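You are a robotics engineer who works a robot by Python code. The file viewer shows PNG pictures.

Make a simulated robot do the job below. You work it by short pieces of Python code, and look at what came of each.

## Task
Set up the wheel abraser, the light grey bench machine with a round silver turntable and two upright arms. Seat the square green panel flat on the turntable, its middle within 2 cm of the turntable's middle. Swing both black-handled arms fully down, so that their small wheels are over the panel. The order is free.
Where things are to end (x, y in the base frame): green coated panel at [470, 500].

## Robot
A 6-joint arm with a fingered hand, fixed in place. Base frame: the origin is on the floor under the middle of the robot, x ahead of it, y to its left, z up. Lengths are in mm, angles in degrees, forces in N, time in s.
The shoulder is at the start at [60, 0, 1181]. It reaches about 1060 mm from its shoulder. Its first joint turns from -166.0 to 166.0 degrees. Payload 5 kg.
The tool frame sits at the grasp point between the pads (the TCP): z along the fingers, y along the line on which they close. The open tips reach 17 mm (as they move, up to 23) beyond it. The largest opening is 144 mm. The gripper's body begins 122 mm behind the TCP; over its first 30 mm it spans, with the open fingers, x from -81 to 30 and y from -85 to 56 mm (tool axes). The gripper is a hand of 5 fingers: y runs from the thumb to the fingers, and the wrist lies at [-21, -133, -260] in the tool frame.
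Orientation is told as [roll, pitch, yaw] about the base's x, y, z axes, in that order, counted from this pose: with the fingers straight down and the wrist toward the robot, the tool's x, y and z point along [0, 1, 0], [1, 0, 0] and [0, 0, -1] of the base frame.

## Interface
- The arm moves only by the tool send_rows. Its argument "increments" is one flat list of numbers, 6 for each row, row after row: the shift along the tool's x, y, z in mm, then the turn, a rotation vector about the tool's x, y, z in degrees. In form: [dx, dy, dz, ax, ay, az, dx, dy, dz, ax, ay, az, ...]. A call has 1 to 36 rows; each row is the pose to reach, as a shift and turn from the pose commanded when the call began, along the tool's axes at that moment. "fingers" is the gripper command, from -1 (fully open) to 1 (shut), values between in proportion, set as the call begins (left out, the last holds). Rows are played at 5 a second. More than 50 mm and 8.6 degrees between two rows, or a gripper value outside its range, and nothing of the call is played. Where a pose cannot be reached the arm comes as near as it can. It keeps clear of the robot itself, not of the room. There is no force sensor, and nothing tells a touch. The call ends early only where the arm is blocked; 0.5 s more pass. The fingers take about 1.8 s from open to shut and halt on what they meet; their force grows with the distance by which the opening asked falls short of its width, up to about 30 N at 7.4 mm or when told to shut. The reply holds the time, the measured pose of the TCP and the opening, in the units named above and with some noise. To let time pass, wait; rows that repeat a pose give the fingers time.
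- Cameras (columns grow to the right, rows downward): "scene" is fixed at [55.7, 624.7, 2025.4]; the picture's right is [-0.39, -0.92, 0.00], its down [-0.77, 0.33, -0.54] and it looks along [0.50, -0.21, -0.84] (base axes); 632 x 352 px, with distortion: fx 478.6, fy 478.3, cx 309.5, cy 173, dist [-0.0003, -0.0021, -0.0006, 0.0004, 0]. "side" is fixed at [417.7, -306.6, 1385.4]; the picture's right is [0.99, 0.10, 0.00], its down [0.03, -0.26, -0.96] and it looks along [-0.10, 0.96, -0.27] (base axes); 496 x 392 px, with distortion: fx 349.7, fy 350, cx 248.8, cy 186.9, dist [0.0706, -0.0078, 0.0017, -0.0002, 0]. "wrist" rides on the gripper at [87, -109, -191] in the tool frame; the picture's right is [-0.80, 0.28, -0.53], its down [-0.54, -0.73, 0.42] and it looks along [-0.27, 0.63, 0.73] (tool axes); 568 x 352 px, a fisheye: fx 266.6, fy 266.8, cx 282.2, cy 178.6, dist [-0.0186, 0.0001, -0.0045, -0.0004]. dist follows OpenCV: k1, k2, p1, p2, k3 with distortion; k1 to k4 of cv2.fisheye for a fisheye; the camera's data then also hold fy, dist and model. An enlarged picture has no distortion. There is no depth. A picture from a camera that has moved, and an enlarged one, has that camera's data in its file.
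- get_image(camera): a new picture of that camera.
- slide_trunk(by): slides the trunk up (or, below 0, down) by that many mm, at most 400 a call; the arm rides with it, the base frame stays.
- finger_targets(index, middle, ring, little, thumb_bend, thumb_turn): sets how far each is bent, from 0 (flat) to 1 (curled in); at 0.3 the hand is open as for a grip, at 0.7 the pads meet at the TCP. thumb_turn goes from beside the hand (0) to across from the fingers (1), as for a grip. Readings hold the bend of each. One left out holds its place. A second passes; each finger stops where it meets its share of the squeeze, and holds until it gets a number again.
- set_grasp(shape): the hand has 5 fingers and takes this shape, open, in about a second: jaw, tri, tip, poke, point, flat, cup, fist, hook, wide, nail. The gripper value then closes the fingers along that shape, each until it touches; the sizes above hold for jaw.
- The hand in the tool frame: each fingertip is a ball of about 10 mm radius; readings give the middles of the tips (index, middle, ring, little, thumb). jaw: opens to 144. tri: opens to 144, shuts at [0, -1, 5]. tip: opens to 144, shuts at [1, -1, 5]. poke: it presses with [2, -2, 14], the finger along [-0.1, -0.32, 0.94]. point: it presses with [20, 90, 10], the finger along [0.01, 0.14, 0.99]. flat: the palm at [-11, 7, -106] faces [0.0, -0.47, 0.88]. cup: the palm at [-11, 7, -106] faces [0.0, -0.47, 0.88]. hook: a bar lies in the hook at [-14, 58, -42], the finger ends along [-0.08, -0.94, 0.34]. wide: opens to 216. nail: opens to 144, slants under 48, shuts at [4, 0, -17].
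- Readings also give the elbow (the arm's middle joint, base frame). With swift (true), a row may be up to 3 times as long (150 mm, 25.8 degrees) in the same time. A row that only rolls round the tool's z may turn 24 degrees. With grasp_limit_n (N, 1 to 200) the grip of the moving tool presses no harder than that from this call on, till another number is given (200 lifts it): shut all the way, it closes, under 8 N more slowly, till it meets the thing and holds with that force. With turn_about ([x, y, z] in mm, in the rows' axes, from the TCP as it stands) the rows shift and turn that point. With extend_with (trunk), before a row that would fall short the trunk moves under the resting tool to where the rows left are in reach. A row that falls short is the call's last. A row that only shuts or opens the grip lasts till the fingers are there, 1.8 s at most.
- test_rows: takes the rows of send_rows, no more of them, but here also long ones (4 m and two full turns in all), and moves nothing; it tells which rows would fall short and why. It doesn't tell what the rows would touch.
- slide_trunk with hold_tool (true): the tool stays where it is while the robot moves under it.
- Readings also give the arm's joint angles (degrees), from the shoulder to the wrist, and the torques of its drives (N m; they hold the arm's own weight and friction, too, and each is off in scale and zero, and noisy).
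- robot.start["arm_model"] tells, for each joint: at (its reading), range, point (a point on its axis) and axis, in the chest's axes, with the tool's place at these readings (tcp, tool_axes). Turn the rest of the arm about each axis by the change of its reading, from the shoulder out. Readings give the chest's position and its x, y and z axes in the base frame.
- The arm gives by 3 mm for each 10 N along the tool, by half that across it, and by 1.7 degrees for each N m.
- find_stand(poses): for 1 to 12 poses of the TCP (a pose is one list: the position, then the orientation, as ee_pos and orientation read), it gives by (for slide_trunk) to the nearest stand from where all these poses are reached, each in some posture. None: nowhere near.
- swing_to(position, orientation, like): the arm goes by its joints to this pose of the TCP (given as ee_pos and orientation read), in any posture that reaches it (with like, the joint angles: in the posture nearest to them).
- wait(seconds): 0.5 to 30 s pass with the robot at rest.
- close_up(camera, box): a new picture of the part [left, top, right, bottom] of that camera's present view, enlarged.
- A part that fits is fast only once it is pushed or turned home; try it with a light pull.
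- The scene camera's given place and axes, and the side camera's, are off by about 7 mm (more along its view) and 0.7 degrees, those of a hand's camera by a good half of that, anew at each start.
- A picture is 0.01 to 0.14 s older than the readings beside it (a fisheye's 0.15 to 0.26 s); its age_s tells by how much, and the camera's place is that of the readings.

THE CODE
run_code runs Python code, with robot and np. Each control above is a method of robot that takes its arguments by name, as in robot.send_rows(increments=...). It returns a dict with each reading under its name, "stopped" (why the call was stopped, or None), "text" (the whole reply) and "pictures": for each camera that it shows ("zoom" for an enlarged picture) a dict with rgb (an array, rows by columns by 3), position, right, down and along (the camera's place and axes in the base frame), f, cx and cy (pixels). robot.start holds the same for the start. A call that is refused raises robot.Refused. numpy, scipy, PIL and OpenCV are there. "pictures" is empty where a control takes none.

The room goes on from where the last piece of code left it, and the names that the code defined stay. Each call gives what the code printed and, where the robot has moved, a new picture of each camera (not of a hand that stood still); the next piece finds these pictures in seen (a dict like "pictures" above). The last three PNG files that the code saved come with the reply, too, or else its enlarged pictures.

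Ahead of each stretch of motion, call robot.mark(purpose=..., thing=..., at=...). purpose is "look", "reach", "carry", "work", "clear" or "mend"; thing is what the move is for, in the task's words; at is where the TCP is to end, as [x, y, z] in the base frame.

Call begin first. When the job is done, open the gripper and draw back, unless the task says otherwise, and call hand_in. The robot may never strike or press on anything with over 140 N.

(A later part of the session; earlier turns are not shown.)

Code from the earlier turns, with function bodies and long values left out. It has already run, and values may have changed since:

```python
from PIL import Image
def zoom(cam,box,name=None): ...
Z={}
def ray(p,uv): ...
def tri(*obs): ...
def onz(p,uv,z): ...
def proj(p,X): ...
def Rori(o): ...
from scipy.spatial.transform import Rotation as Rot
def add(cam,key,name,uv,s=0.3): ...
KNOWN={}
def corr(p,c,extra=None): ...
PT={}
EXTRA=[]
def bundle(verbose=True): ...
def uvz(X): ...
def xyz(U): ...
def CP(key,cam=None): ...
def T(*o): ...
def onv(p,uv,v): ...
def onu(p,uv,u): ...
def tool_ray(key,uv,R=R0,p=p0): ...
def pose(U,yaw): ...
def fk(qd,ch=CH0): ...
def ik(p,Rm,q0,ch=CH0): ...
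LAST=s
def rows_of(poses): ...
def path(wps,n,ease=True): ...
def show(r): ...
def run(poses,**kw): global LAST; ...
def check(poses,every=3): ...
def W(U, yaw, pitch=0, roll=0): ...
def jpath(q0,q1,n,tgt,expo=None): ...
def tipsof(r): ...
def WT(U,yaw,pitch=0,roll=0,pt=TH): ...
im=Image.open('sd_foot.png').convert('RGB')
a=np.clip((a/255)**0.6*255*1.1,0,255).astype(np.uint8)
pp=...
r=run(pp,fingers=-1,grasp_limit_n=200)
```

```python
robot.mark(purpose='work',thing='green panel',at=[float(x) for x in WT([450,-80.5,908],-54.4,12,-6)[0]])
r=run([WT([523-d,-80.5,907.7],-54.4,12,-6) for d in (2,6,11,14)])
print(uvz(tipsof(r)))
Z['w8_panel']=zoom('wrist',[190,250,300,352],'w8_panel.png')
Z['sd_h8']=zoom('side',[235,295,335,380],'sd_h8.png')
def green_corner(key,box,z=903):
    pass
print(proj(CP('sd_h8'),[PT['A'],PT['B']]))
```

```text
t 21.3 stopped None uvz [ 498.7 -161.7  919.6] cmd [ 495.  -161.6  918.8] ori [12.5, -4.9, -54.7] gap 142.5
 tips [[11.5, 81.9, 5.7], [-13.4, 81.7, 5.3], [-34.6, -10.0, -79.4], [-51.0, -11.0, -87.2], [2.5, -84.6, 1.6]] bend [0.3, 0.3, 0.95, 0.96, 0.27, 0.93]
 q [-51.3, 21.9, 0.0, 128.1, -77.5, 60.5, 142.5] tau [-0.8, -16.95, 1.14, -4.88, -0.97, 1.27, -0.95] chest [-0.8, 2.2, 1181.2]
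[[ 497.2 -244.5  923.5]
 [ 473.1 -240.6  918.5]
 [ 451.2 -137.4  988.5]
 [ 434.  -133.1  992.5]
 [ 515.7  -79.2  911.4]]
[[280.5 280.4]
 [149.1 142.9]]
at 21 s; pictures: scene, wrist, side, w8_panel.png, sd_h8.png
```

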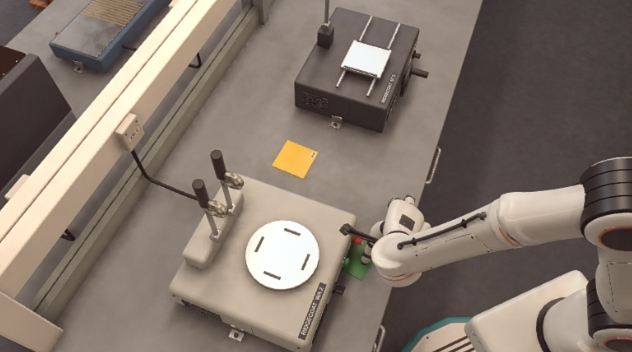

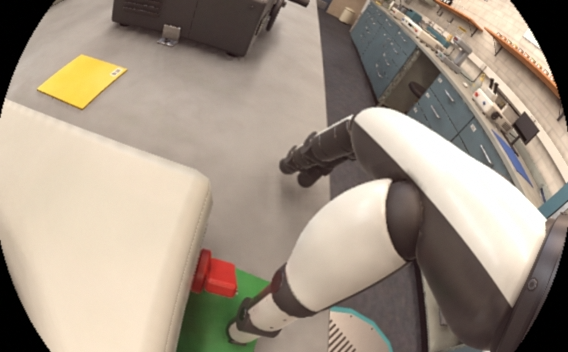

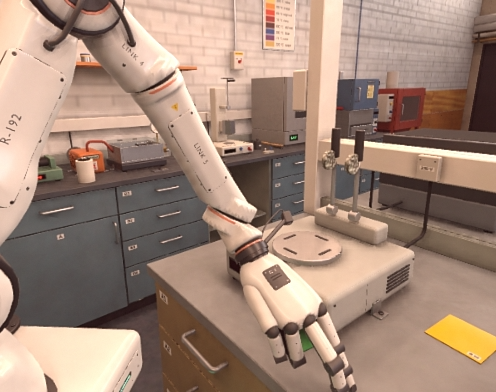

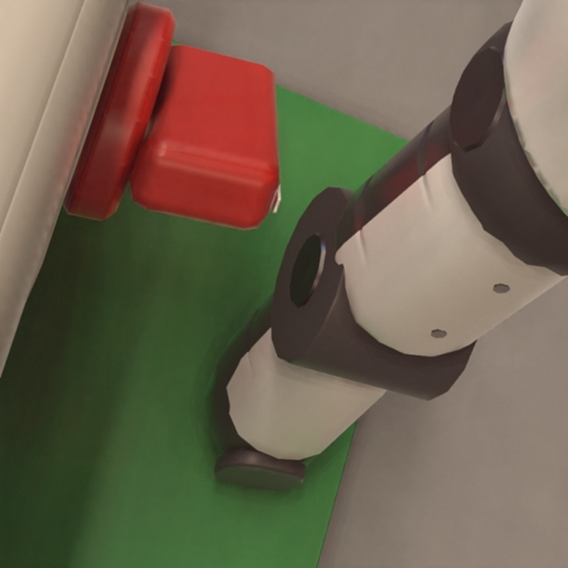

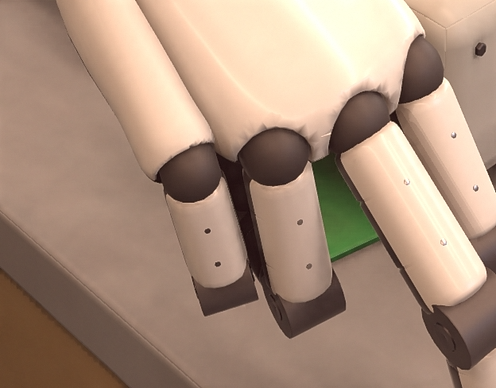

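```python
print('w7',[uvz(onz(CP('w7_panel'),uv,903)) for uv in [(417,424),(383,567),(350,110),(440,152)]])
print('w8',[uvz(onz(CP('w8_panel'),uv,903)) for uv in [(357,424),(317,567),(279,85),(405,138)]])
Z['sc_p8']=zoom('scene',[325,225,405,290],'sc_p8.png')
print(proj(CP('sc_p8'),[PT['A'],PT['B']]))
```

```text
w7 [array([500.5, -79.9, 903. ]), array([503.5, -59.8, 903. ]), array([ 522.7, -130.5,  903. ]), array([ 502.3, -126.7,  903. ])]
w8 [array([499.3, -76.7, 903. ]), array([502.7, -57.1, 903. ]), array([ 525.3, -130.5,  903. ]), array([ 497.5, -126.1,  903. ])]
[[393.  124.1]
 [294.8 297.9]]
at 22 s; pictures: sc_p8.png
```

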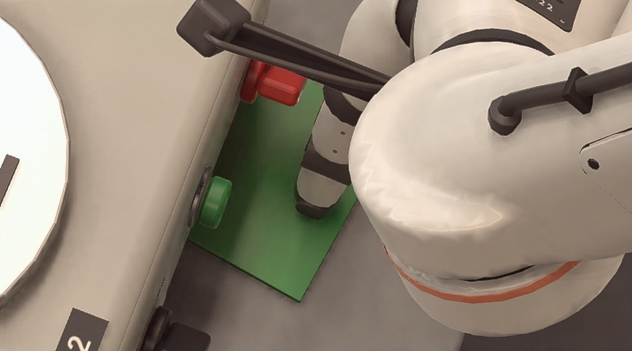

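```python
print('B6',uvz(onz(CP('sc_p6'),(292,297),903)),'B8',uvz(onz(CP('sc_p8'),(300,301),903)))
r=run([WT([509-d,-80.5,907.3],-54.4,12,-6) for d in (2,6,11,16,20)])
print(uvz(tipsof(r)))
Z['w9_panel']=zoom('wrist',[170,240,300,352],'w9_panel.png')
Z['sc_p9']=zoom('scene',[325,225,405,290],'sc_p9.png')
```

```text
B6 [508.2 -28.9 903. ] B8 [504.2 -28.5 903. ]
t 23.1 stopped None uvz [ 477.4 -162.3  919.7] cmd [ 475.  -161.6  918.4] ori [12.5, -4.3, -54.9] gap 136.3
 tips [[11.5, 81.9, 5.7], [-13.4, 81.7, 5.3], [-34.6, -10.0, -79.4], [-51.0, -11.0, -87.2], [3.0, -83.4, 1.1]] bend [0.3, 0.3, 0.95, 0.96, 0.34, 0.95]
 q [-51.2, 19.5, 0.0, 131.8, -77.7, 59.1, 144.4] tau [-0.39, -14.12, 1.06, -3.49, -0.88, 1.18, -1.18] chest [-0.9, 2.0, 1181.2]
[[ 475.6 -245.1  922.8]
 [ 451.5 -241.1  917.8]
 [ 429.8 -138.5  988.8]
 [ 412.6 -134.2  992.8]
 [ 494.8  -80.9  913. ]]
at 23 s; pictures: scene, wrist, side, w9_panel.png, sc_p9.png
```

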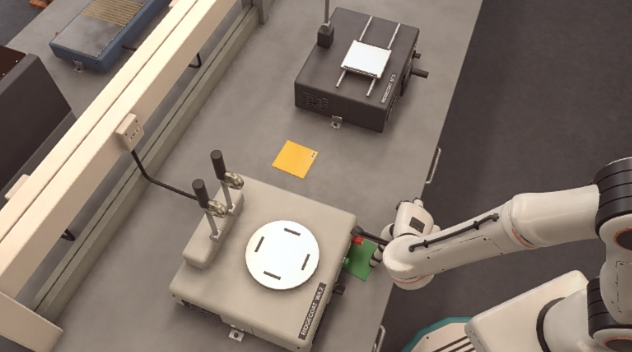

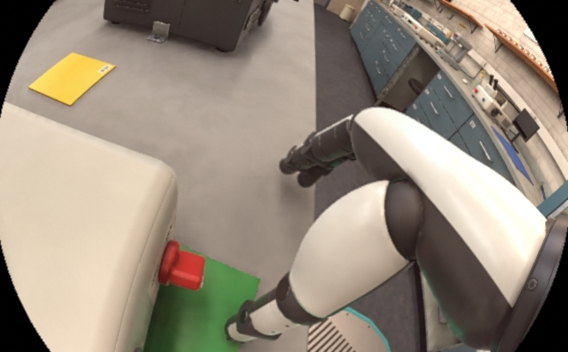

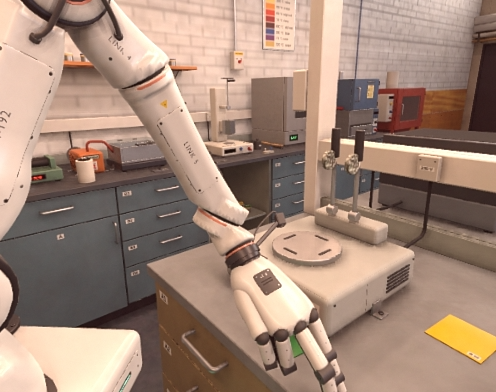

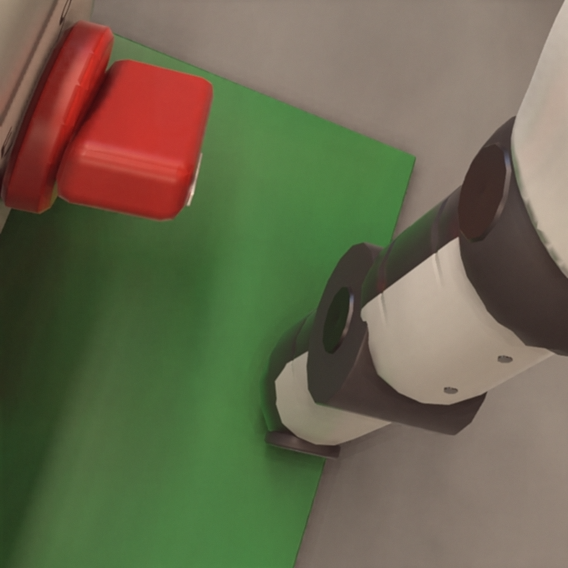

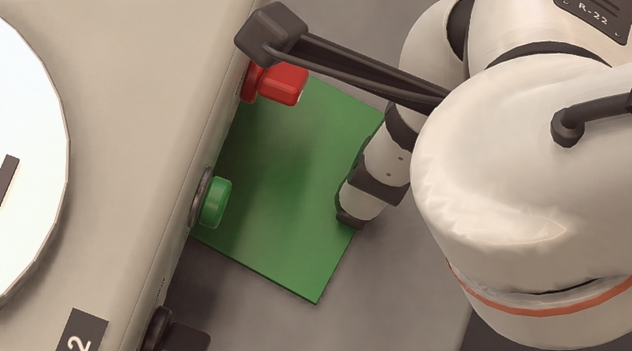

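```python
print('A',uvz(onz(CP('w9_panel'),(415,157),903)),'B',uvz(onz(CP('sc_p9'),(317,303),903)))
robot.mark(purpose='mend',thing='green panel',at=[float(x) for x in xyz([495,-200,925])])
r=run([WT([491,-80.5,914],-54.4,12,-6),WT([491,-82,919],-54.4,12,-6)])
r=robot.finger_targets(index=0.1,middle=0.1,thumb_bend=0.12);LAST=r;show(r)
print(uvz(tipsof(r)))
Z['w10_panel']=zoom('wrist',[150,220,320,352],'w10_panel.png')
Z['sc_p10']=zoom('scene',[325,225,405,290],'sc_p10.png')
```

```text
A [ 483.9 -130.2  903. ] B [496.7 -30.5 903. ]
t 24.2 stopped None uvz [ 476.4 -165.1  929.6] cmd [ 477.  -163.1  930.1] ori [12.0, -5.8, -54.4] gap 137.2
 tips [[11.5, 81.9, 5.7], [-13.4, 81.7, 5.3], [-34.6, -10.0, -79.4], [-51.0, -11.0, -87.2], [-0.8, -82.9, 2.7]] bend [0.3, 0.3, 0.95, 0.96, 0.33, 0.97]
 q [-51.6, 18.9, 0.0, 131.7, -78.2, 61.3, 142.5] tau [-1.34, -20.11, 0.42, -8.69, -1.58, 1.38, -0.25] chest [-0.8, 2.0, 1181.1]
t 25.6 stopped None uvz [ 476.4 -165.   929.5] cmd [ 477.  -163.1  930.1] ori [12.0, -5.9, -54.4] gap 188.6
 tips [[12.3, 101.0, -4.6], [-14.7, 124.8, -8.1], [-34.6, -10.0, -79.4], [-51.0, -11.0, -87.2], [-3.5, -102.1, -5.0]] bend [0.2, 0.13, 0.95, 0.96, 0.19, 0.97]
 q [-51.7, 18.9, 0.0, 131.7, -78.3, 61.3, 142.6] tau [-0.21, -19.65, 0.94, -8.7, -1.58, 1.3, -0.32] chest [-0.8, 2.1, 1181.2]
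[[ 471.1 -265.2  946.9]
 [ 440.4 -284.4  947.2]
 [ 429.6 -139.9  998.6]
 [ 412.4 -135.6 1002.7]
 [ 488.7  -63.7  923.1]]
at 26 s; pictures: scene, wrist, side, w10_panel.png, sc_p10.png
```

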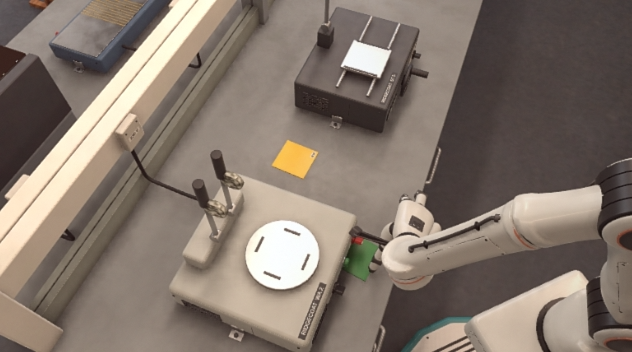

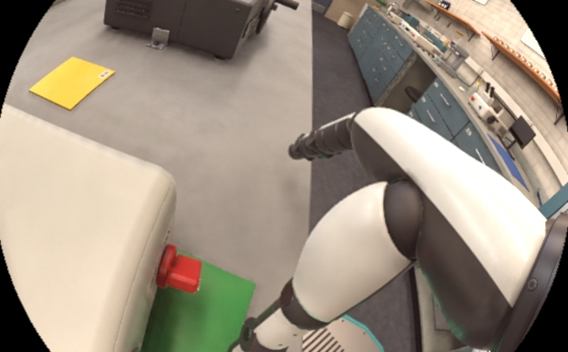

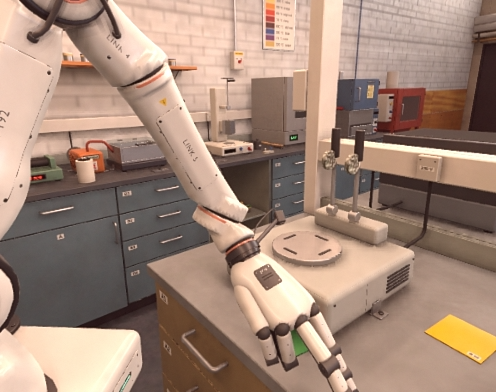

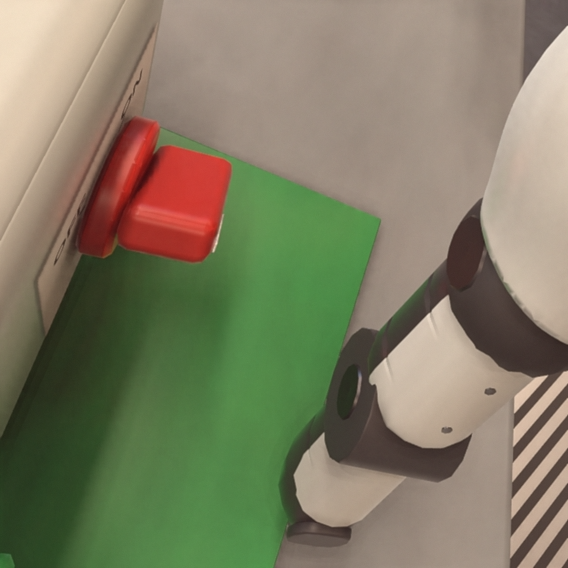

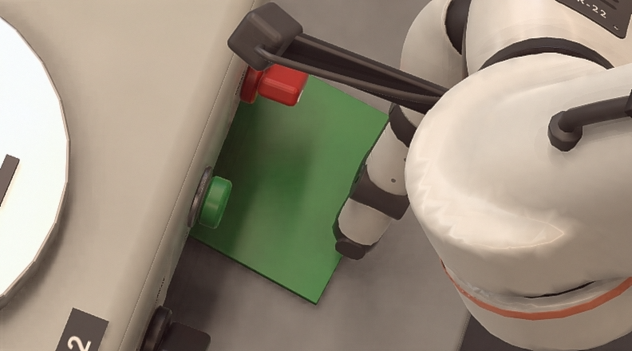

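```python
TH2=np.array([-3.5,-102.1,-5.0])
pp=path([WT([512,-80,925],-54.4,12,-3.5,TH2),WT([519,-82.5,919],-54.4,12,-3,TH2)],5)
r=run(pp)
print(uvz(tipsof(r)))
```

```text
t 27.1 stopped None uvz [ 507.5 -185.5  918.2] cmd [ 506.7 -184.   920.2] ori [12.0, -3.0, -54.3] gap 210.6
 tips [[14.0, 122.1, -18.9], [-15.4, 130.3, -10.2], [-34.6, -10.0, -79.4], [-51.0, -11.0, -87.2], [-3.5, -102.1, -5.0]] bend [0.08, 0.1, 0.95, 0.96, 0.19, 0.97]
 q [-46.7, 22.0, 0.0, 127.0, -77.0, 56.4, 139.9] tau [-1.63, -22.32, 0.77, -8.45, -1.65, 1.02, -0.22] chest [-0.6, 2.1, 1181.2]
[[ 497.6 -306.3  946. ]
 [ 469.6 -310.8  931.8]
 [ 460.  -163.8  988.1]
 [ 442.8 -159.8  992.2]
 [ 519.6  -83.9  917. ]]
at 27 s; pictures: scene, wrist, side
```

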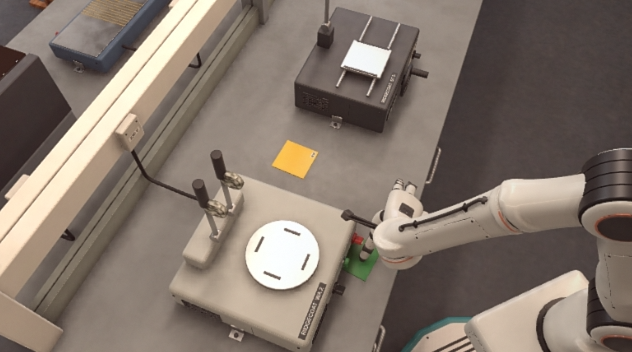

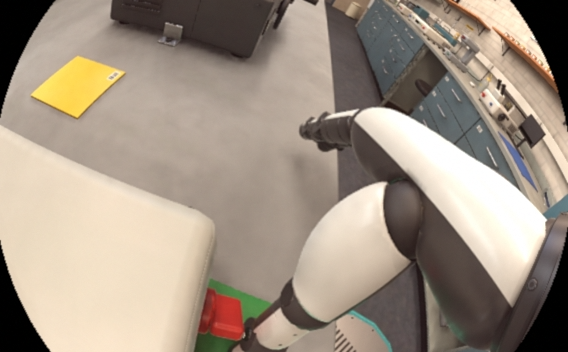

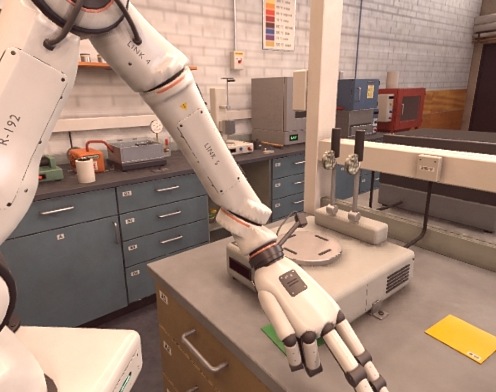

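```python
robot.mark(purpose='work',thing='green panel',at=[float(x) for x in WT([440,-82.5,907],-54.4,12,-3,TH2)[0]])
pp=[WT([519,-82.5,z],-54.4,12,-3,TH2) for z in (913,909,907)]+[WT([519-d,-82.5,906.5],-54.4,12,-3,TH2) for d in (2,6,12,18,23,26)]
r=run(pp)
print(uvz(tipsof(r)))
Z['w11_panel']=zoom('wrist',[150,240,320,352],'w11_panel.png')
Z['sc_p11']=zoom('scene',[325,225,405,290],'sc_p11.png')
```

```text
t 29.4 stopped None uvz [ 482.5 -186.1  908. ] cmd [ 480.7 -184.   907.7] ori [12.2, -2.3, -54.6] gap 214.1
 tips [[14.5, 120.5, -17.9], [-15.4, 130.3, -10.2], [-34.6, -10.0, -79.4], [-51.0, -11.0, -87.2], [2.6, -107.1, -8.0]] bend [0.09, 0.1, 0.95, 0.96, 0.05, 0.96]
 q [-46.4, 20.7, 0.0, 131.4, -78.6, 54.0, 144.6] tau [-0.86, -18.71, 1.24, -6.62, -1.56, 1.17, -0.53] chest [-0.6, 2.1, 1181.1]
[[ 472.8 -305.7  933.4]
 [ 443.9 -311.3  919.9]
 [ 434.8 -165.   977.8]
 [ 417.5 -160.9  982. ]
 [ 501.3  -80.4  912.1]]
at 29 s; pictures: scene, wrist, side, w11_panel.png, sc_p11.png
```

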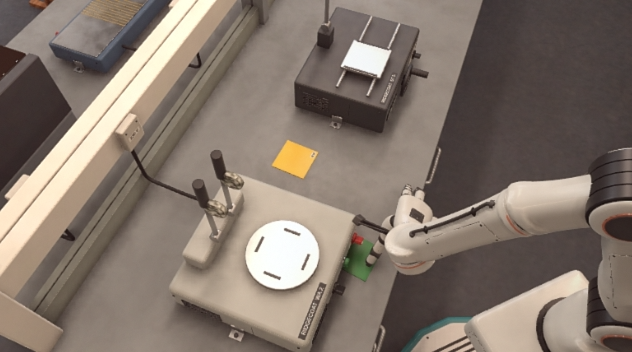

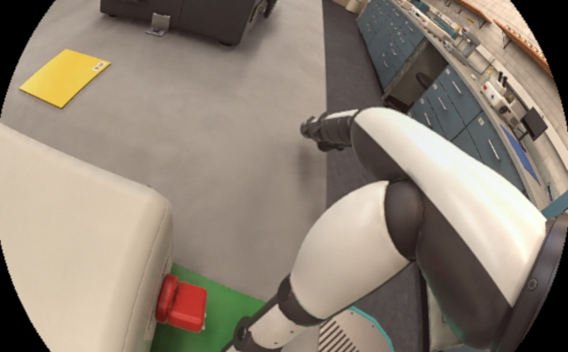

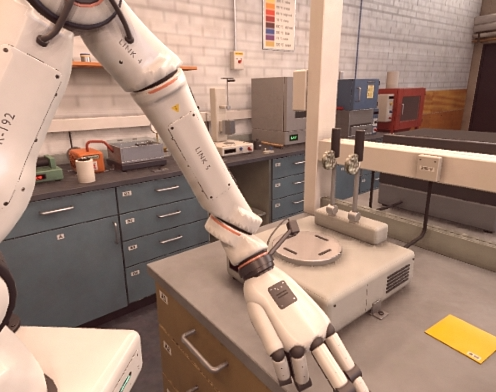

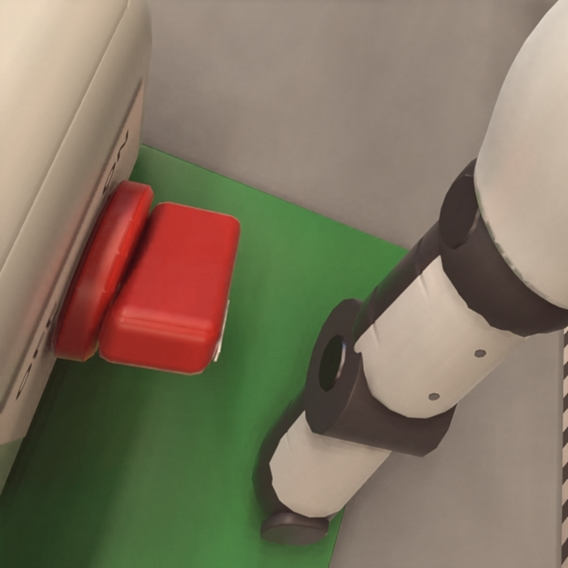

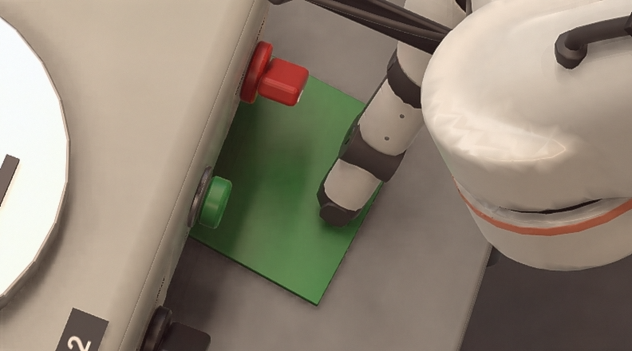

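```python
pp=[WT([494,-82,903],-54.4,12,-4.5,TH2),WT([494,-81.5,900],-54.4,12,-6,TH2)]+[WT([494-d,-81.5,899.5],-54.4,12,-6,TH2) for d in (2,6,11,15,17)]
r=run(pp)
print(uvz(tipsof(r)))
Z['w12_panel']=zoom('wrist',[150,240,320,352],'w12_panel.png')
Z['sc_p12']=zoom('scene',[325,225,405,290],'sc_p12.png')
```

```text
t 31.1 stopped None uvz [ 467.8 -182.9  908.8] cmd [ 464.7 -182.8  906. ] ori [12.5, -4.2, -55.0] gap 218.4
 tips [[14.5, 120.5, -17.9], [-15.4, 130.3, -10.2], [-34.6, -10.0, -79.4], [-51.0, -11.0, -87.2], [5.7, -110.9, -11.1]] bend [0.09, 0.1, 0.95, 0.96, 0.01, 0.94]
 q [-48.3, 20.3, 0.0, 133.8, -80.9, 56.1, 147.8] tau [-1.42, -15.22, 1.25, -2.9, -1.18, 1.21, -1.13] chest [-0.8, 2.0, 1181.2]
[[ 457.3 -301.5  938.2]
 [ 428.4 -307.4  925. ]
 [ 420.3 -159.1  977.9]
 [ 403.  -154.8  981.9]
 [ 490.3  -73.6  912.7]]
at 31 s; pictures: scene, wrist, side, w12_panel.png, sc_p12.png
```

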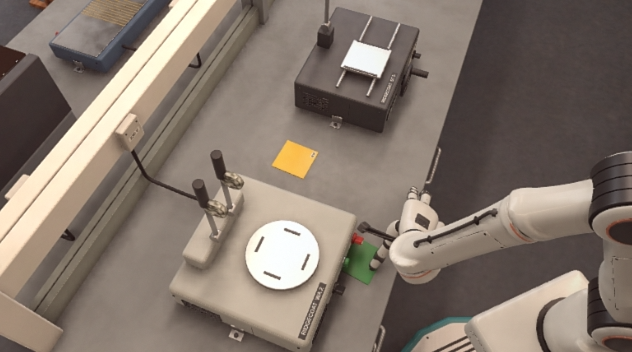

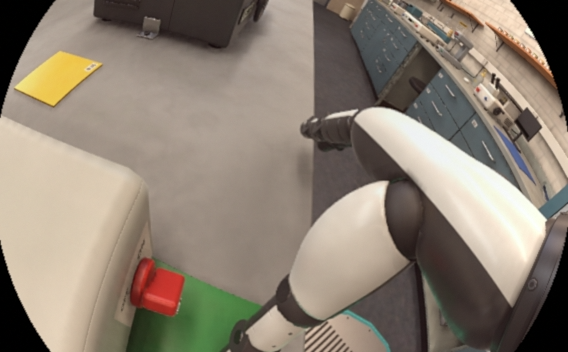

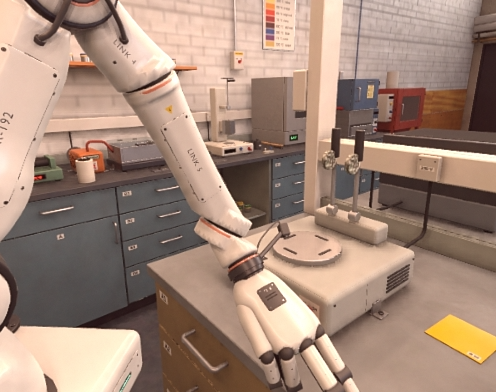

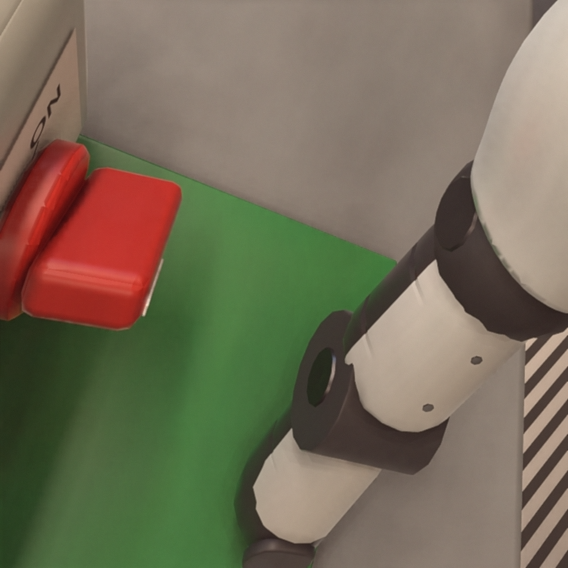

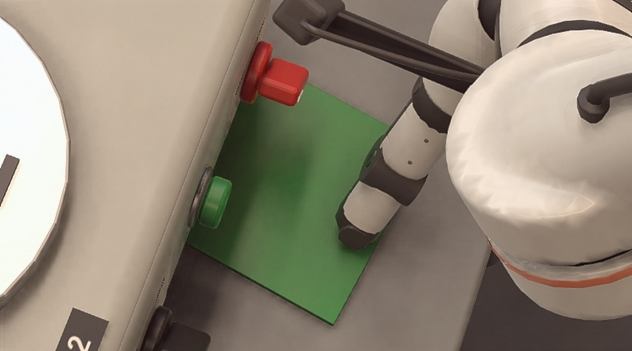

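```python
print('B',uvz(onz(CP('sc_p12'),(333,323),903)),uvz(onz(CP('sc_p12'),(188,241),903)))
r=run([WT([477-d,-82,899.3],-54.4,12,-6,TH2) for d in (2,6,12,19,26,33,39,44,47)])
print(uvz(tipsof(r)))
Z['w13_panel']=zoom('wrist',[120,220,320,352],'w13_panel.png')
Z['sc_p13']=zoom('scene',[330,230,415,300],'sc_p13.png')
```

```text
B [487.2 -24.2 903. ] [560.9 -36.7 903. ]
t 33.3 stopped None uvz [ 421.7 -184.6  907.5] cmd [ 417.7 -183.3  905.8] ori [12.7, -4.1, -54.9] gap 217.9
 tips [[14.7, 122.5, -17.4], [-15.4, 130.3, -10.2], [-34.6, -10.0, -79.4], [-51.0, -11.0, -87.2], [7.9, -110.3, -9.6]] bend [0.09, 0.1, 0.95, 0.96, 0.05, 0.94]
 q [-48.5, 15.7, 0.0, 141.6, -83.0, 54.6, 152.3] tau [-1.44, -12.2, 0.99, -2.01, -0.93, 1.5, -1.16] chest [-1.0, 1.8, 1181.2]
[[ 411.3 -305.3  936.4]
 [ 382.4 -309.2  923.4]
 [ 373.8 -161.   976.5]
 [ 356.6 -156.7  980.4]
 [ 446.3  -76.4  910.7]]
at 33 s; pictures: scene, wrist, side, w13_panel.png, sc_p13.png
```

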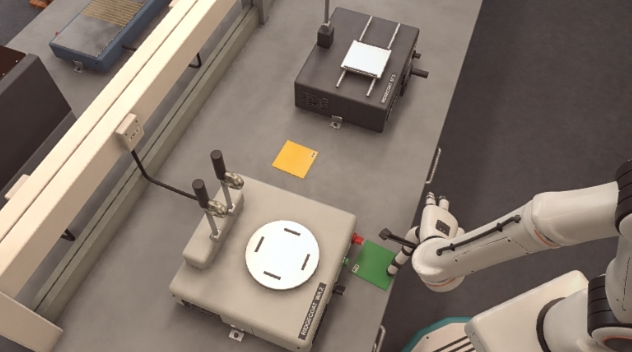

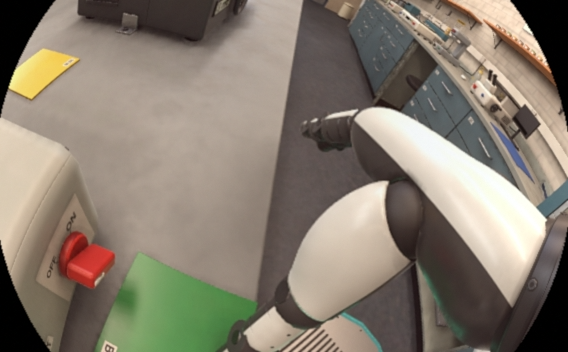

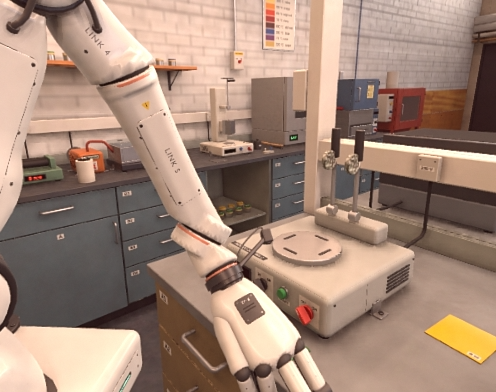

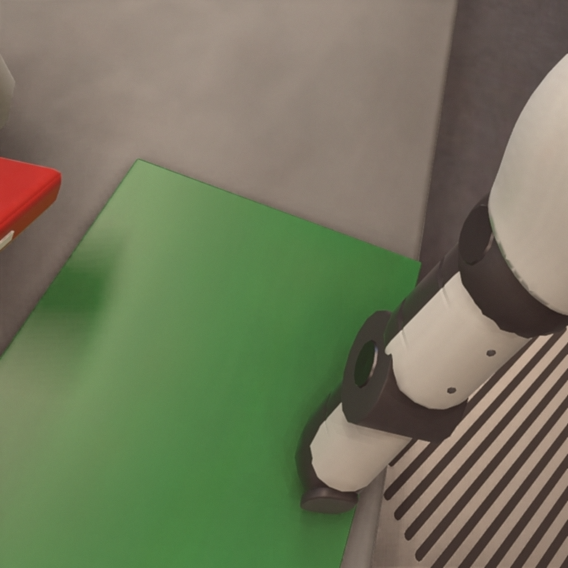

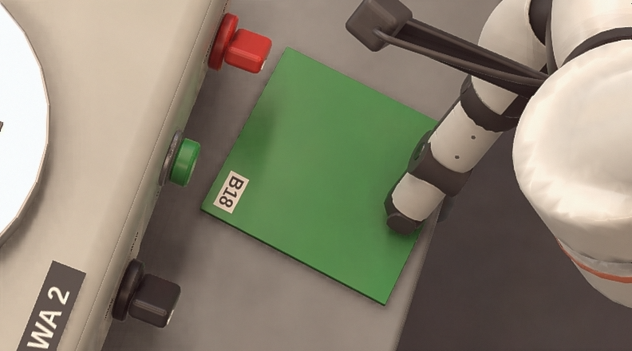

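```python
print('sc B',uvz(onz(CP('sc_p13'),(385,303),903)),'D',uvz(onz(CP('sc_p13'),(201,208),903)),'C',uvz(onz(CP('sc_p13'),(287,47),903)))
print('w A',uvz(onz(CP('w13_panel'),(421,262),903)),'C',uvz(onz(CP('w13_panel'),(138,159),903)))
print('edge',[uvz(onz(CP(k),uv,897)) for k,uv in [('w13_panel',(457,0)),('w13_panel',(375,567)),('sc_p13',(396,350))]])
```

```text
sc B [442.2 -26.9 903. ] D [540.4 -39.6 903. ] C [ 527.7 -138.1  903. ]
w A [ 430.  -125.1  903. ] C [ 528.9 -137.9  903. ]
edge [array([ 429.8, -248.3,  897. ]), array([428.6, -50.7, 897. ]), array([430.4,  -9. , 897. ])]
at 33 s; pictures: none, as the robot has not moved
```

```python
robot.mark(purpose='work',thing='green panel',at=[float(x) for x in WT([447,-86,899.5],-54.4,12,-6,TH2)[0]])
pp=[WT([438,-82,904],-54.4,12,-6,TH2),WT([446,-82,915],-54.4,12,-6,TH2),WT([458,-83,923],-54.4,12,-6,TH2),WT([478,-85,925],-54.4,12,-6,TH2),WT([495,-86.5,923],-54.4,12,-6,TH2),WT([502,-87,916],-54.4,12,-6,TH2),WT([502,-87,907],-54.4,12,-6,TH2),WT([501,-87,901],-54.4,12,-6,TH2)]
pp+=[WT([501-d,-87,899.3],-54.4,12,-6,TH2) for d in (3,9,17,25,33,39,42)]
r=run(pp)
print(uvz(tipsof(r)))
Z['w14_panel']=zoom('wrist',[140,220,340,352],'w14_panel.png')
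Z['sc_p14']=zoom('scene',[340,235,425,305],'sc_p14.png')
```

```text
t 36.6 stopped None uvz [ 450.3 -190.1  908. ] cmd [ 446.7 -188.3  905.8] ori [12.6, -4.3, -54.8] gap 219.0
 tips [[13.5, 122.6, -19.3], [-15.4, 130.3, -10.2], [-34.6, -10.0, -79.4], [-51.0, -11.0, -87.2], [7.1, -112.1, -10.9]] bend [0.09, 0.1, 0.95, 0.96, 0.0, 0.94]
 q [-47.4, 18.6, 0.0, 136.7, -82.5, 55.1, 149.4] tau [0.05, -14.58, 1.29, -3.5, -1.19, 1.79, -1.03] chest [-1.0, 2.0, 1181.2]
[[ 438.6 -310.5  938.9]
 [ 411.3 -314.7  924.3]
 [ 402.5 -166.4  977. ]
 [ 385.3 -162.1  980.9]
 [ 474.   -79.8  911.7]]
at 37 s; pictures: scene, wrist, side, w14_panel.png, sc_p14.png
```

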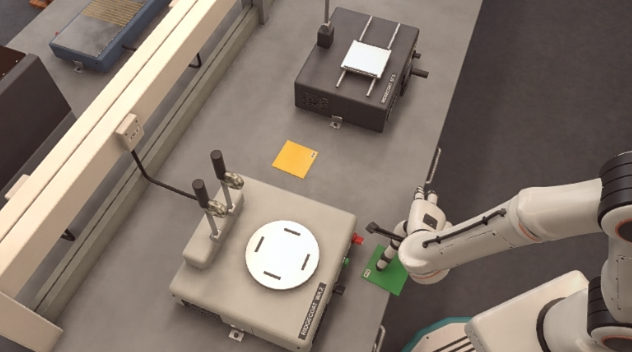

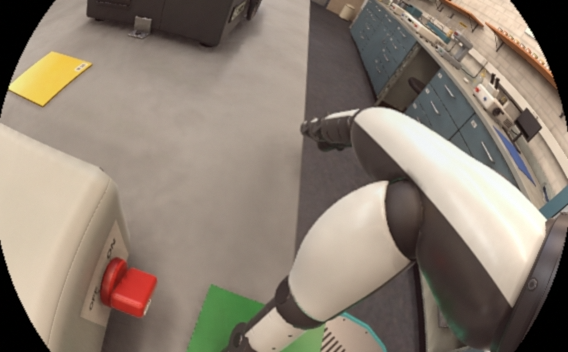

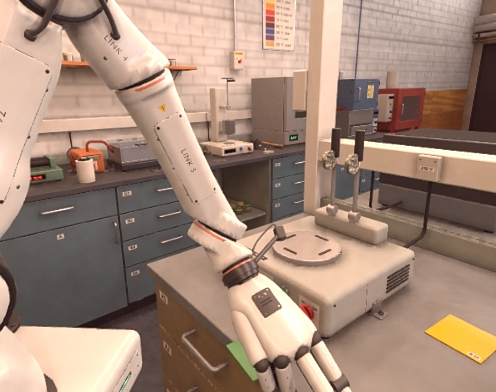

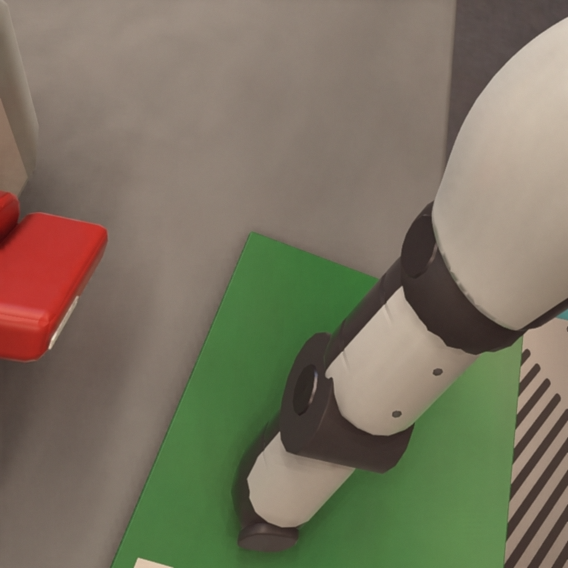

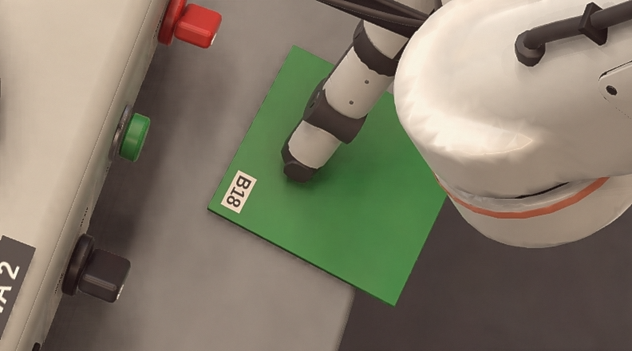

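```python
B_,D_,C_=[uvz(onz(CP('sc_p14'),uv,903)) for uv in [(395,305),(207,207),(294,45)]]
print(B_,D_,C_,'centre',(B_+C_)/2,'yaw',np.degrees(np.arctan2(*(D_-B_)[[1,0]])))
print('w C',uvz(onz(CP('w14_panel'),(252,232),903)),[uvz(onz(CP('w14_panel'),uv,903)) for uv in [(113,567),(524,340),(503,567)]])
```

```text
[411.5 -24.8 903. ] [510.7 -38.  903. ] [ 496.6 -136.5  903. ] centre [454.  -80.7 903. ] yaw -7.591968370717053
w C [ 496.7 -135.2  903. ] [array([507. , -58.1, 903. ]), array([ 397.4, -120.1,  903. ]), array([405.6, -64.2, 903. ])]
at 37 s; pictures: none, as the robot has not moved
```

```python
pp=[WT([459-d,-87,899.3],-54.4,12,-6,TH2) for d in (3,7,9.5)]+[WT([455,-87,900],-54.4,12,-6,TH2),WT([460.5,-87,903],-54.4,12,-6,TH2),WT([463,-86,910],-54.4,12,-6,TH2),WT([463,-85,920],-54.4,11,-5.5,TH2)]
# flow on to above the pinch
tg=W([414,-77,950],-52.5)
p_,R_=pp[-1]
for f in (0.12,0.35,0.6,0.82,0.95,1):
    U=uvz(p_)+(uvz(tg[0])-uvz(p_))*f;U[2]=uvz(p_)[2]+(950-uvz(p_)[2])*min(1,f*2.2)
    pp.append((xyz(U),R_@Rot.from_rotvec(f*Rot.from_matrix(R_.T@tg[1]).as_rotvec()).as_matrix()))
for p,Rm in pp: print(uvz(p),uvz(p+Rm@TH2))
print(robot.test_rows(increments=rows_of(pp))['text'])
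r=run(pp[:7]);print(uvz(tipsof(r)))
robot.mark(purpose='reach',thing='green panel',at=[float(x) for x in xyz([413,-77,912])])
r=run(pp[7:],fingers=-0.68)
print(uvz(tipsof(r)))
Z['w15_panel']=zoom('wrist',[130,140,330,340],'w15_panel.png')
Z['sc_p15']=zoom('scene',[340,235,425,305],'sc_p15.png')
```

```text
[ 443.7 -188.3  905.8] [456.  -87.  899.3]
[ 439.7 -188.3  905.8] [452.  -87.  899.3]
[ 437.2 -188.3  905.8] [449.5 -87.  899.3]
[ 442.7 -188.3  906.5] [455. -87. 900.]
[ 448.2 -188.3  909.5] [460.5 -87.  903. ]
[ 450.7 -187.3  916.5] [463. -86. 910.]
[ 450.7 -186.4  925.6] [463. -85. 920.]
[ 446.3 -173.3  932. ] [458.2 -71.8 927.7]
[ 437.8 -148.1  944.4] [449.1 -46.5 942.5]
[ 428.7 -120.8  950. ] [439.3 -19.  950.7]
[420.6 -96.7 950. ] [430.8   5.  953.1]
[415.8 -82.5 950. ] [425.8  19.2 954.5]
[414. -77. 950.] [423.9  24.7 955. ]
every row is in reach
fingertips at the last pose, as now bent (base frame): [[434.0, 149.0, 968.0], [416.0, 125.0, 958.0], [315.0, 224.0, 1028.0], [302.0, 215.0, 1036.0], [286.0, 330.0, 960.0]]
t 38.4 stopped None uvz [ 451.5 -188.9  922.2] cmd [ 450.7 -186.4  925.6] ori [11.0, -5.5, -54.2] gap 216.1
 tips [[13.5, 122.6, -19.3], [-15.4, 130.3, -10.2], [-34.6, -10.0, -79.4], [-51.0, -11.0, -87.2], [-0.4, -109.3, -10.5]] bend [0.09, 0.1, 0.95, 0.96, 0.0, 0.97]
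 q [-48.0, 17.0, 0.0, 135.7, -80.3, 58.2, 143.5] tau [-1.72, -18.37, 0.74, -8.27, -1.6, 1.43, -0.24] chest [-0.7, 2.0, 1181.1]
[[ 441.8 -308.8  955.4]
 [ 414.  -313.5  941.7]
 [ 405.7 -164.4  992.3]
 [ 388.6 -160.2  996.7]
 [ 466.7  -80.1  921.9]]
t 40.1 stopped None uvz [414.1 -78.8 949. ] cmd [414. -77. 950.] ori [0.1, 0.0, -52.6] gap 121.2
 tips [[12.1, 68.1, 6.2], [-11.9, 68.9, 6.3], [-34.6, -10.0, -79.4], [-52.3, -12.2, -87.9], [-0.2, -68.5, 5.1]] bend [0.37, 0.37, 0.95, 0.96, 0.36, 0.98]
 q [-60.0, 11.2, 0.0, 133.1, -59.5, 69.1, 122.2] tau [-0.67, -17.77, 0.81, -9.08, -1.48, 0.94, -0.24] chest [-1.0, 2.0, 1181.2]
[[ 417.1 -147.9  942.8]
 [ 393.2 -145.5  942.7]
 [ 381.   -64.3 1028.3]
 [ 363.7  -59.7 1036.8]
 [ 423.   -10.8  943.9]]
at 40 s; pictures: scene, wrist, side, w15_panel.png, sc_p15.png
```

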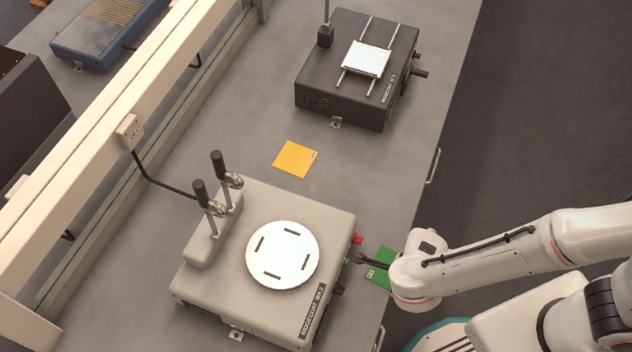

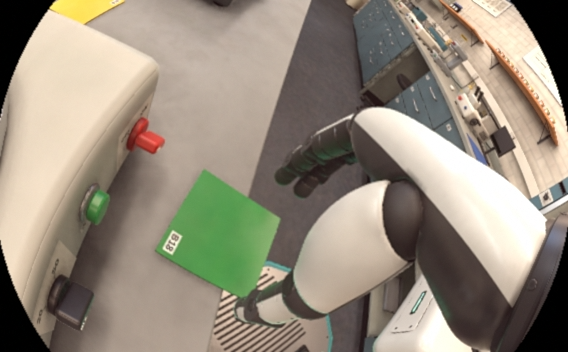

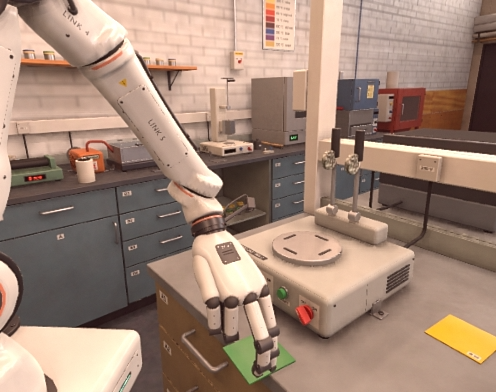

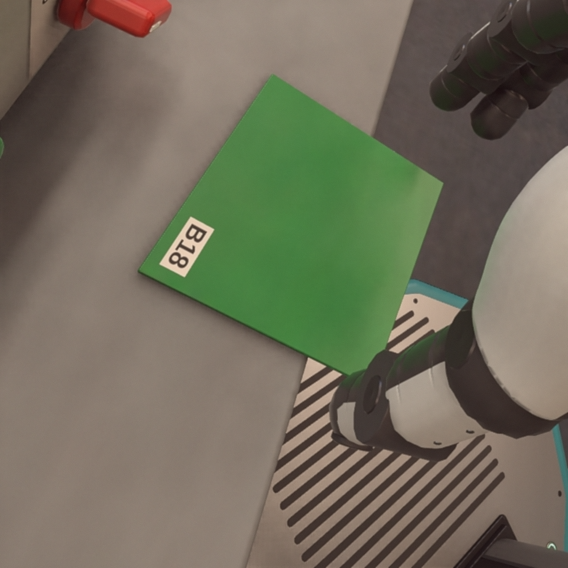

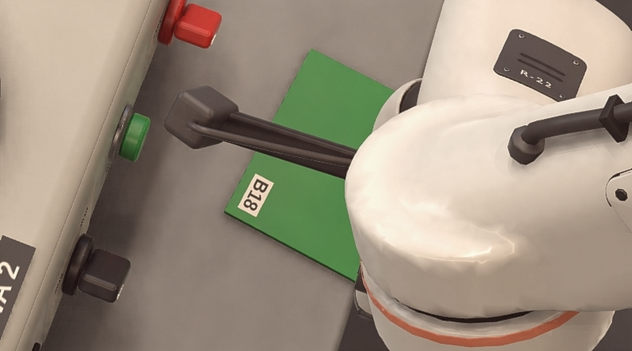

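```python
S15=LAST
Z['sd_p15']=zoom('side',[215,325,305,392],'sd_p15.png')
Z['w15_a']=zoom('wrist',[235,160,325,250],'w15_a.png')
for nm,uv in [('A',(443,183)),('C',(273,74)),('D',(138,269))]: print(nm,uvz(onz(CP('w15_panel'),uv,903)))
for nm,uv in [('C',(312,49)),('D',(224,210))]: print(nm,uvz(onz(CP('sc_p15'),uv,903)))
print('edge',[uvz(onz(CP('w15_panel'),uv,897)) for uv in [(413,0),(374,134),(307,360),(247,567)]])
```

```text
A [ 390.  -122.4  903. ]
C [ 487.8 -136.7  903. ]
D [502.6 -38.9 903. ]
C [ 487.5 -137.9  903. ]
D [502.5 -39.7 903. ]
edge [array([ 430.8, -230.7,  897. ]), array([ 430.6, -134.6,  897. ]), array([430.8, -27.6, 897. ]), array([430.5,  36.5, 897. ])]
at 40 s; pictures: sd_p15.png, w15_a.png
```

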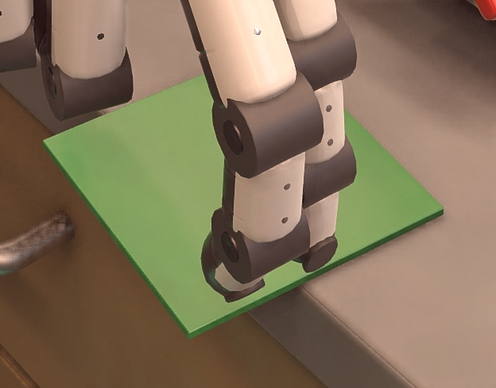

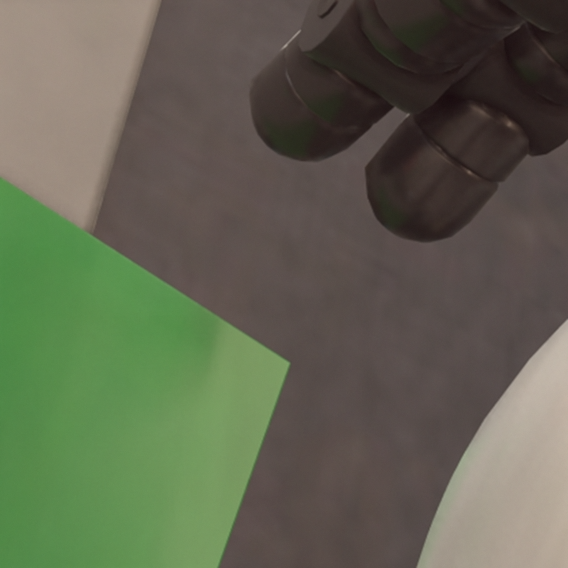

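```python
add('wrist','w15_a','A2',(290,362.5),.2);add('side','sd_p15','A2',(189,333))
add('wrist','w15_panel','C2',(273,74));add('side','sd_p15','C2',(443,209));add('scene','sc_p15','C2',(312,49))
add('wrist','w15_panel','D2',(138,269));add('scene','sc_p15','D2',(224,210))
t15=tipsof(S15);KNOWN['t15i']=(t15[0],.8);KNOWN['t15m']=(t15[1],.8)
add('wrist','w15_a','t15i',(307,103),.5);add('wrist','w15_a','t15m',(423,183),.5)
EXTRA.append(lambda Pn:[(Pn[k][2]-Pn['A'][2])/.2 for k in ('A2','C2','D2')]+[(np.linalg.norm(Pn['A2']-Pn['C2'])-100)/.4,(np.linalg.norm(Pn['D2']-Pn['C2'])-100)/.4])
bundle()
print('B2',uvz(onz(CP('sd_p15'),(42,141),PT['A2'][2])))
print('edge',[uvz(onz(CP('w15_panel'),uv,PT['A2'][2]-6)) for uv in [(413,0),(374,134),(307,360),(247,567)]])
```

```text
cost 22.253936724503745 204
scene [ 1.5  0.4 -5.4] [0.13, 0.41, -0.02]
side [ 2.2 -0.2  2. ] [-0.08, -0.3, 0.61]
wrist [-0.4 -3.4  5. ] [-0.25, 0.43, -0.06]
A [437.2 257.  902.8] uv [ 490.9 -127.5  902.8] +- [0.5 0.7 0.8]
A2 [363.4 187.4 902.7] uv [ 389.5 -124.4  902.7] +- [0.5 0.7 0.8]
B [379.2 338.  902.8] uv [507.2 -29.2 902.8] +- [0.5 0.7 0.8]
C2 [443.3 247.2 902.7] uv [ 488.3 -138.7  902.7] +- [0.5 0.7 0.8]
D2 [384.  327.4 902.8] uv [503.  -40.  902.8] +- [0.6 0.7 0.8]
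b_l [ 500.6  557.4 1017.6] uv [ 748.1   40.1 1017.6] +- [0.9 1.  0.9]
b_r [ 528.8  528.9 1017.7] uv [ 747.9    0.1 1017.7] +- [0.9 1.  0.9]
btn [412.  363.  964.1] uv [548.  -34.7 964.1] +- [0.7 0.8 1.2]
f_l [ 419.5  476.8 1017.6] uv [ 633.8   40.5 1017.6] +- [0.6 0.8 0.9]
f_r [ 447.4  448.9 1017.7] uv [ 633.7    1.1 1017.7] +- [0.6 0.7 0.9]
hL [ 548.4  626.1 1286.3] uv [ 830.5   55.  1286.3] +- [1.  1.2 1.1]
hR [ 597.8  576.5 1286.3] uv [ 830.4  -15.1 1286.3] +- [1.  1.3 1.1]
l_b [ 448.1  557.3 1017.7] uv [ 710.9   77.3 1017.7] +- [0.8 1.  0.9]
l_f [ 419.7  529.2 1017.7] uv [ 670.9   77.4 1017.7] +- [0.8 0.9 0.9]
r_b [ 528.8  477.2 1017.6] uv [ 711.3  -36.5 1017.6] +- [0.7 0.9 0.9]
r_f [ 500.6  448.3 1017.7] uv [ 671.   -37.  1017.7] +- [0.6 0.8 0.9]
TT [ 474.2  503.  1017.7] [ 691.    20.4 1017.7]
B2 [403.3 -25.7 902.7]
edge [array([ 431. , -233.4,  896.7]), array([ 430.7, -136.5,  896.7]), array([430.8, -28.9, 896.7]), array([430.4,  35.6, 896.7])]
at 40 s; pictures: none, as the robot has not moved
```

```python
pp=path([W([414.6,-76,911.3],-52.3)],6)
r=run(pp)
print(uvz(tipsof(r)))
Z['w16_panel']=zoom('wrist',[130,140,345,345],'w16_panel.png')
Z['sd_p16']=zoom('side',[215,325,305,392],'sd_p16.png')
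```

```text
t 41.6 stopped None uvz [414.2 -78.3 910.7] cmd [414.6 -76.  911.3] ori [0.0, 0.2, -52.1] gap 119.9
 tips [[11.5, 69.3, 6.0], [-12.0, 70.2, 5.6], [-35.3, -10.2, -79.0], [-52.3, -12.2, -87.9], [-0.4, -71.8, 4.7]] bend [0.37, 0.36, 0.95, 0.96, 0.37, 0.98]
 q [-60.0, 16.8, 0.0, 133.2, -60.3, 63.7, 128.2] tau [-0.81, -18.65, 0.8, -7.72, -1.32, 0.92, -0.25] chest [-1.0, 2.1, 1181.2]
[[ 417.1 -148.5  904.5]
 [ 393.6 -146.5  904.9]
 [ 380.4  -64.1  989.7]
 [ 363.8  -60.1  998.6]
 [ 422.7   -7.   906.3]]
at 42 s; pictures: scene, wrist, side, w16_panel.png, sd_p16.png
```

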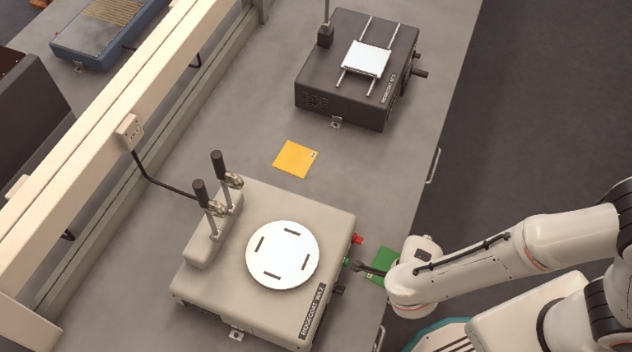

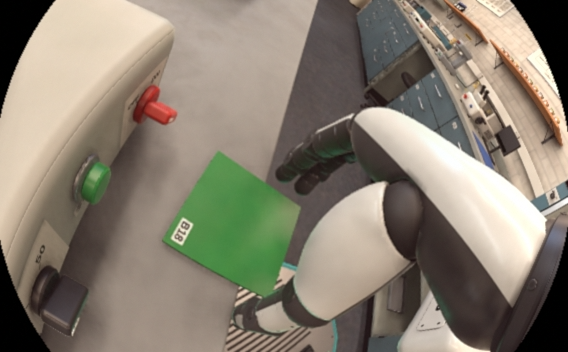

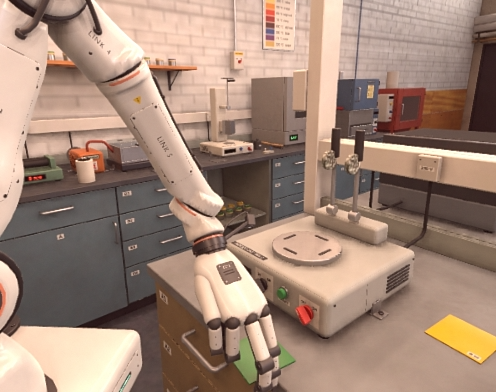

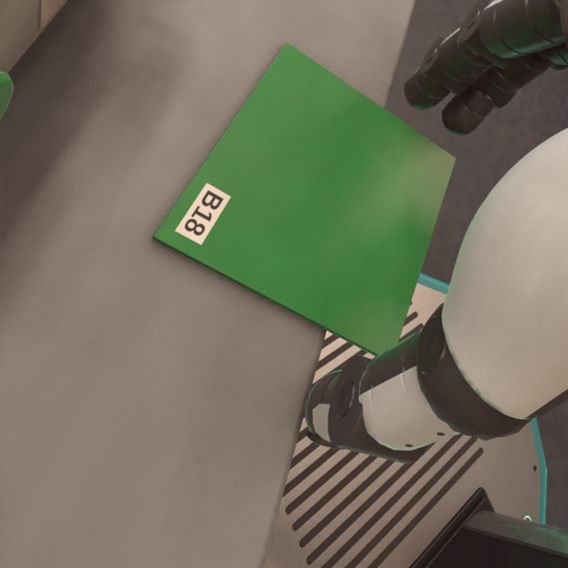

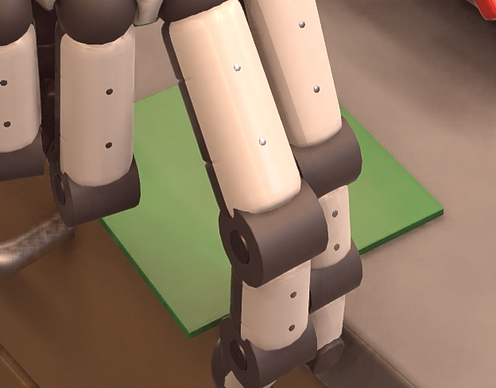

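```python
g=W([414.6,-76,910.0],-52.3,0,-0.6)
r=run([g,g,g,g],fingers=-0.24,grasp_limit_n=25)
print(uvz(tipsof(r)))
Z['w17_panel']=zoom('wrist',[130,140,345,345],'w17_panel.png')
Z['sd_p17']=zoom('side',[215,325,305,392],'sd_p17.png')
```

```text
t 42.9 stopped None uvz [412.7 -77.9 910.7] cmd [414.6 -76.  910. ] ori [-0.2, -0.4, -52.2] gap 72.5
 tips [[12.3, 52.5, 5.6], [-11.3, 42.7, 3.7], [-35.2, -10.4, -86.1], [-50.2, -11.0, -93.5], [-1.5, -40.5, 3.6]] bend [0.46, 0.52, 0.98, 1.0, 0.51, 1.0]
 q [-60.3, 17.4, 0.0, 133.0, -60.6, 64.4, 128.3] tau [-0.88, -19.53, 1.3, -9.11, -1.92, 0.49, -0.18] chest [-1.3, 2.0, 1181.1]
[[ 418.3 -131.5  905.4]
 [ 396.2 -118.8  907.3]
 [ 379.5  -62.6  996.8]
 [ 364.7  -60.  1004.3]
 [ 416.3  -37.5  906.8]]
at 43 s; pictures: scene, wrist, side, w17_panel.png, sd_p17.png
```

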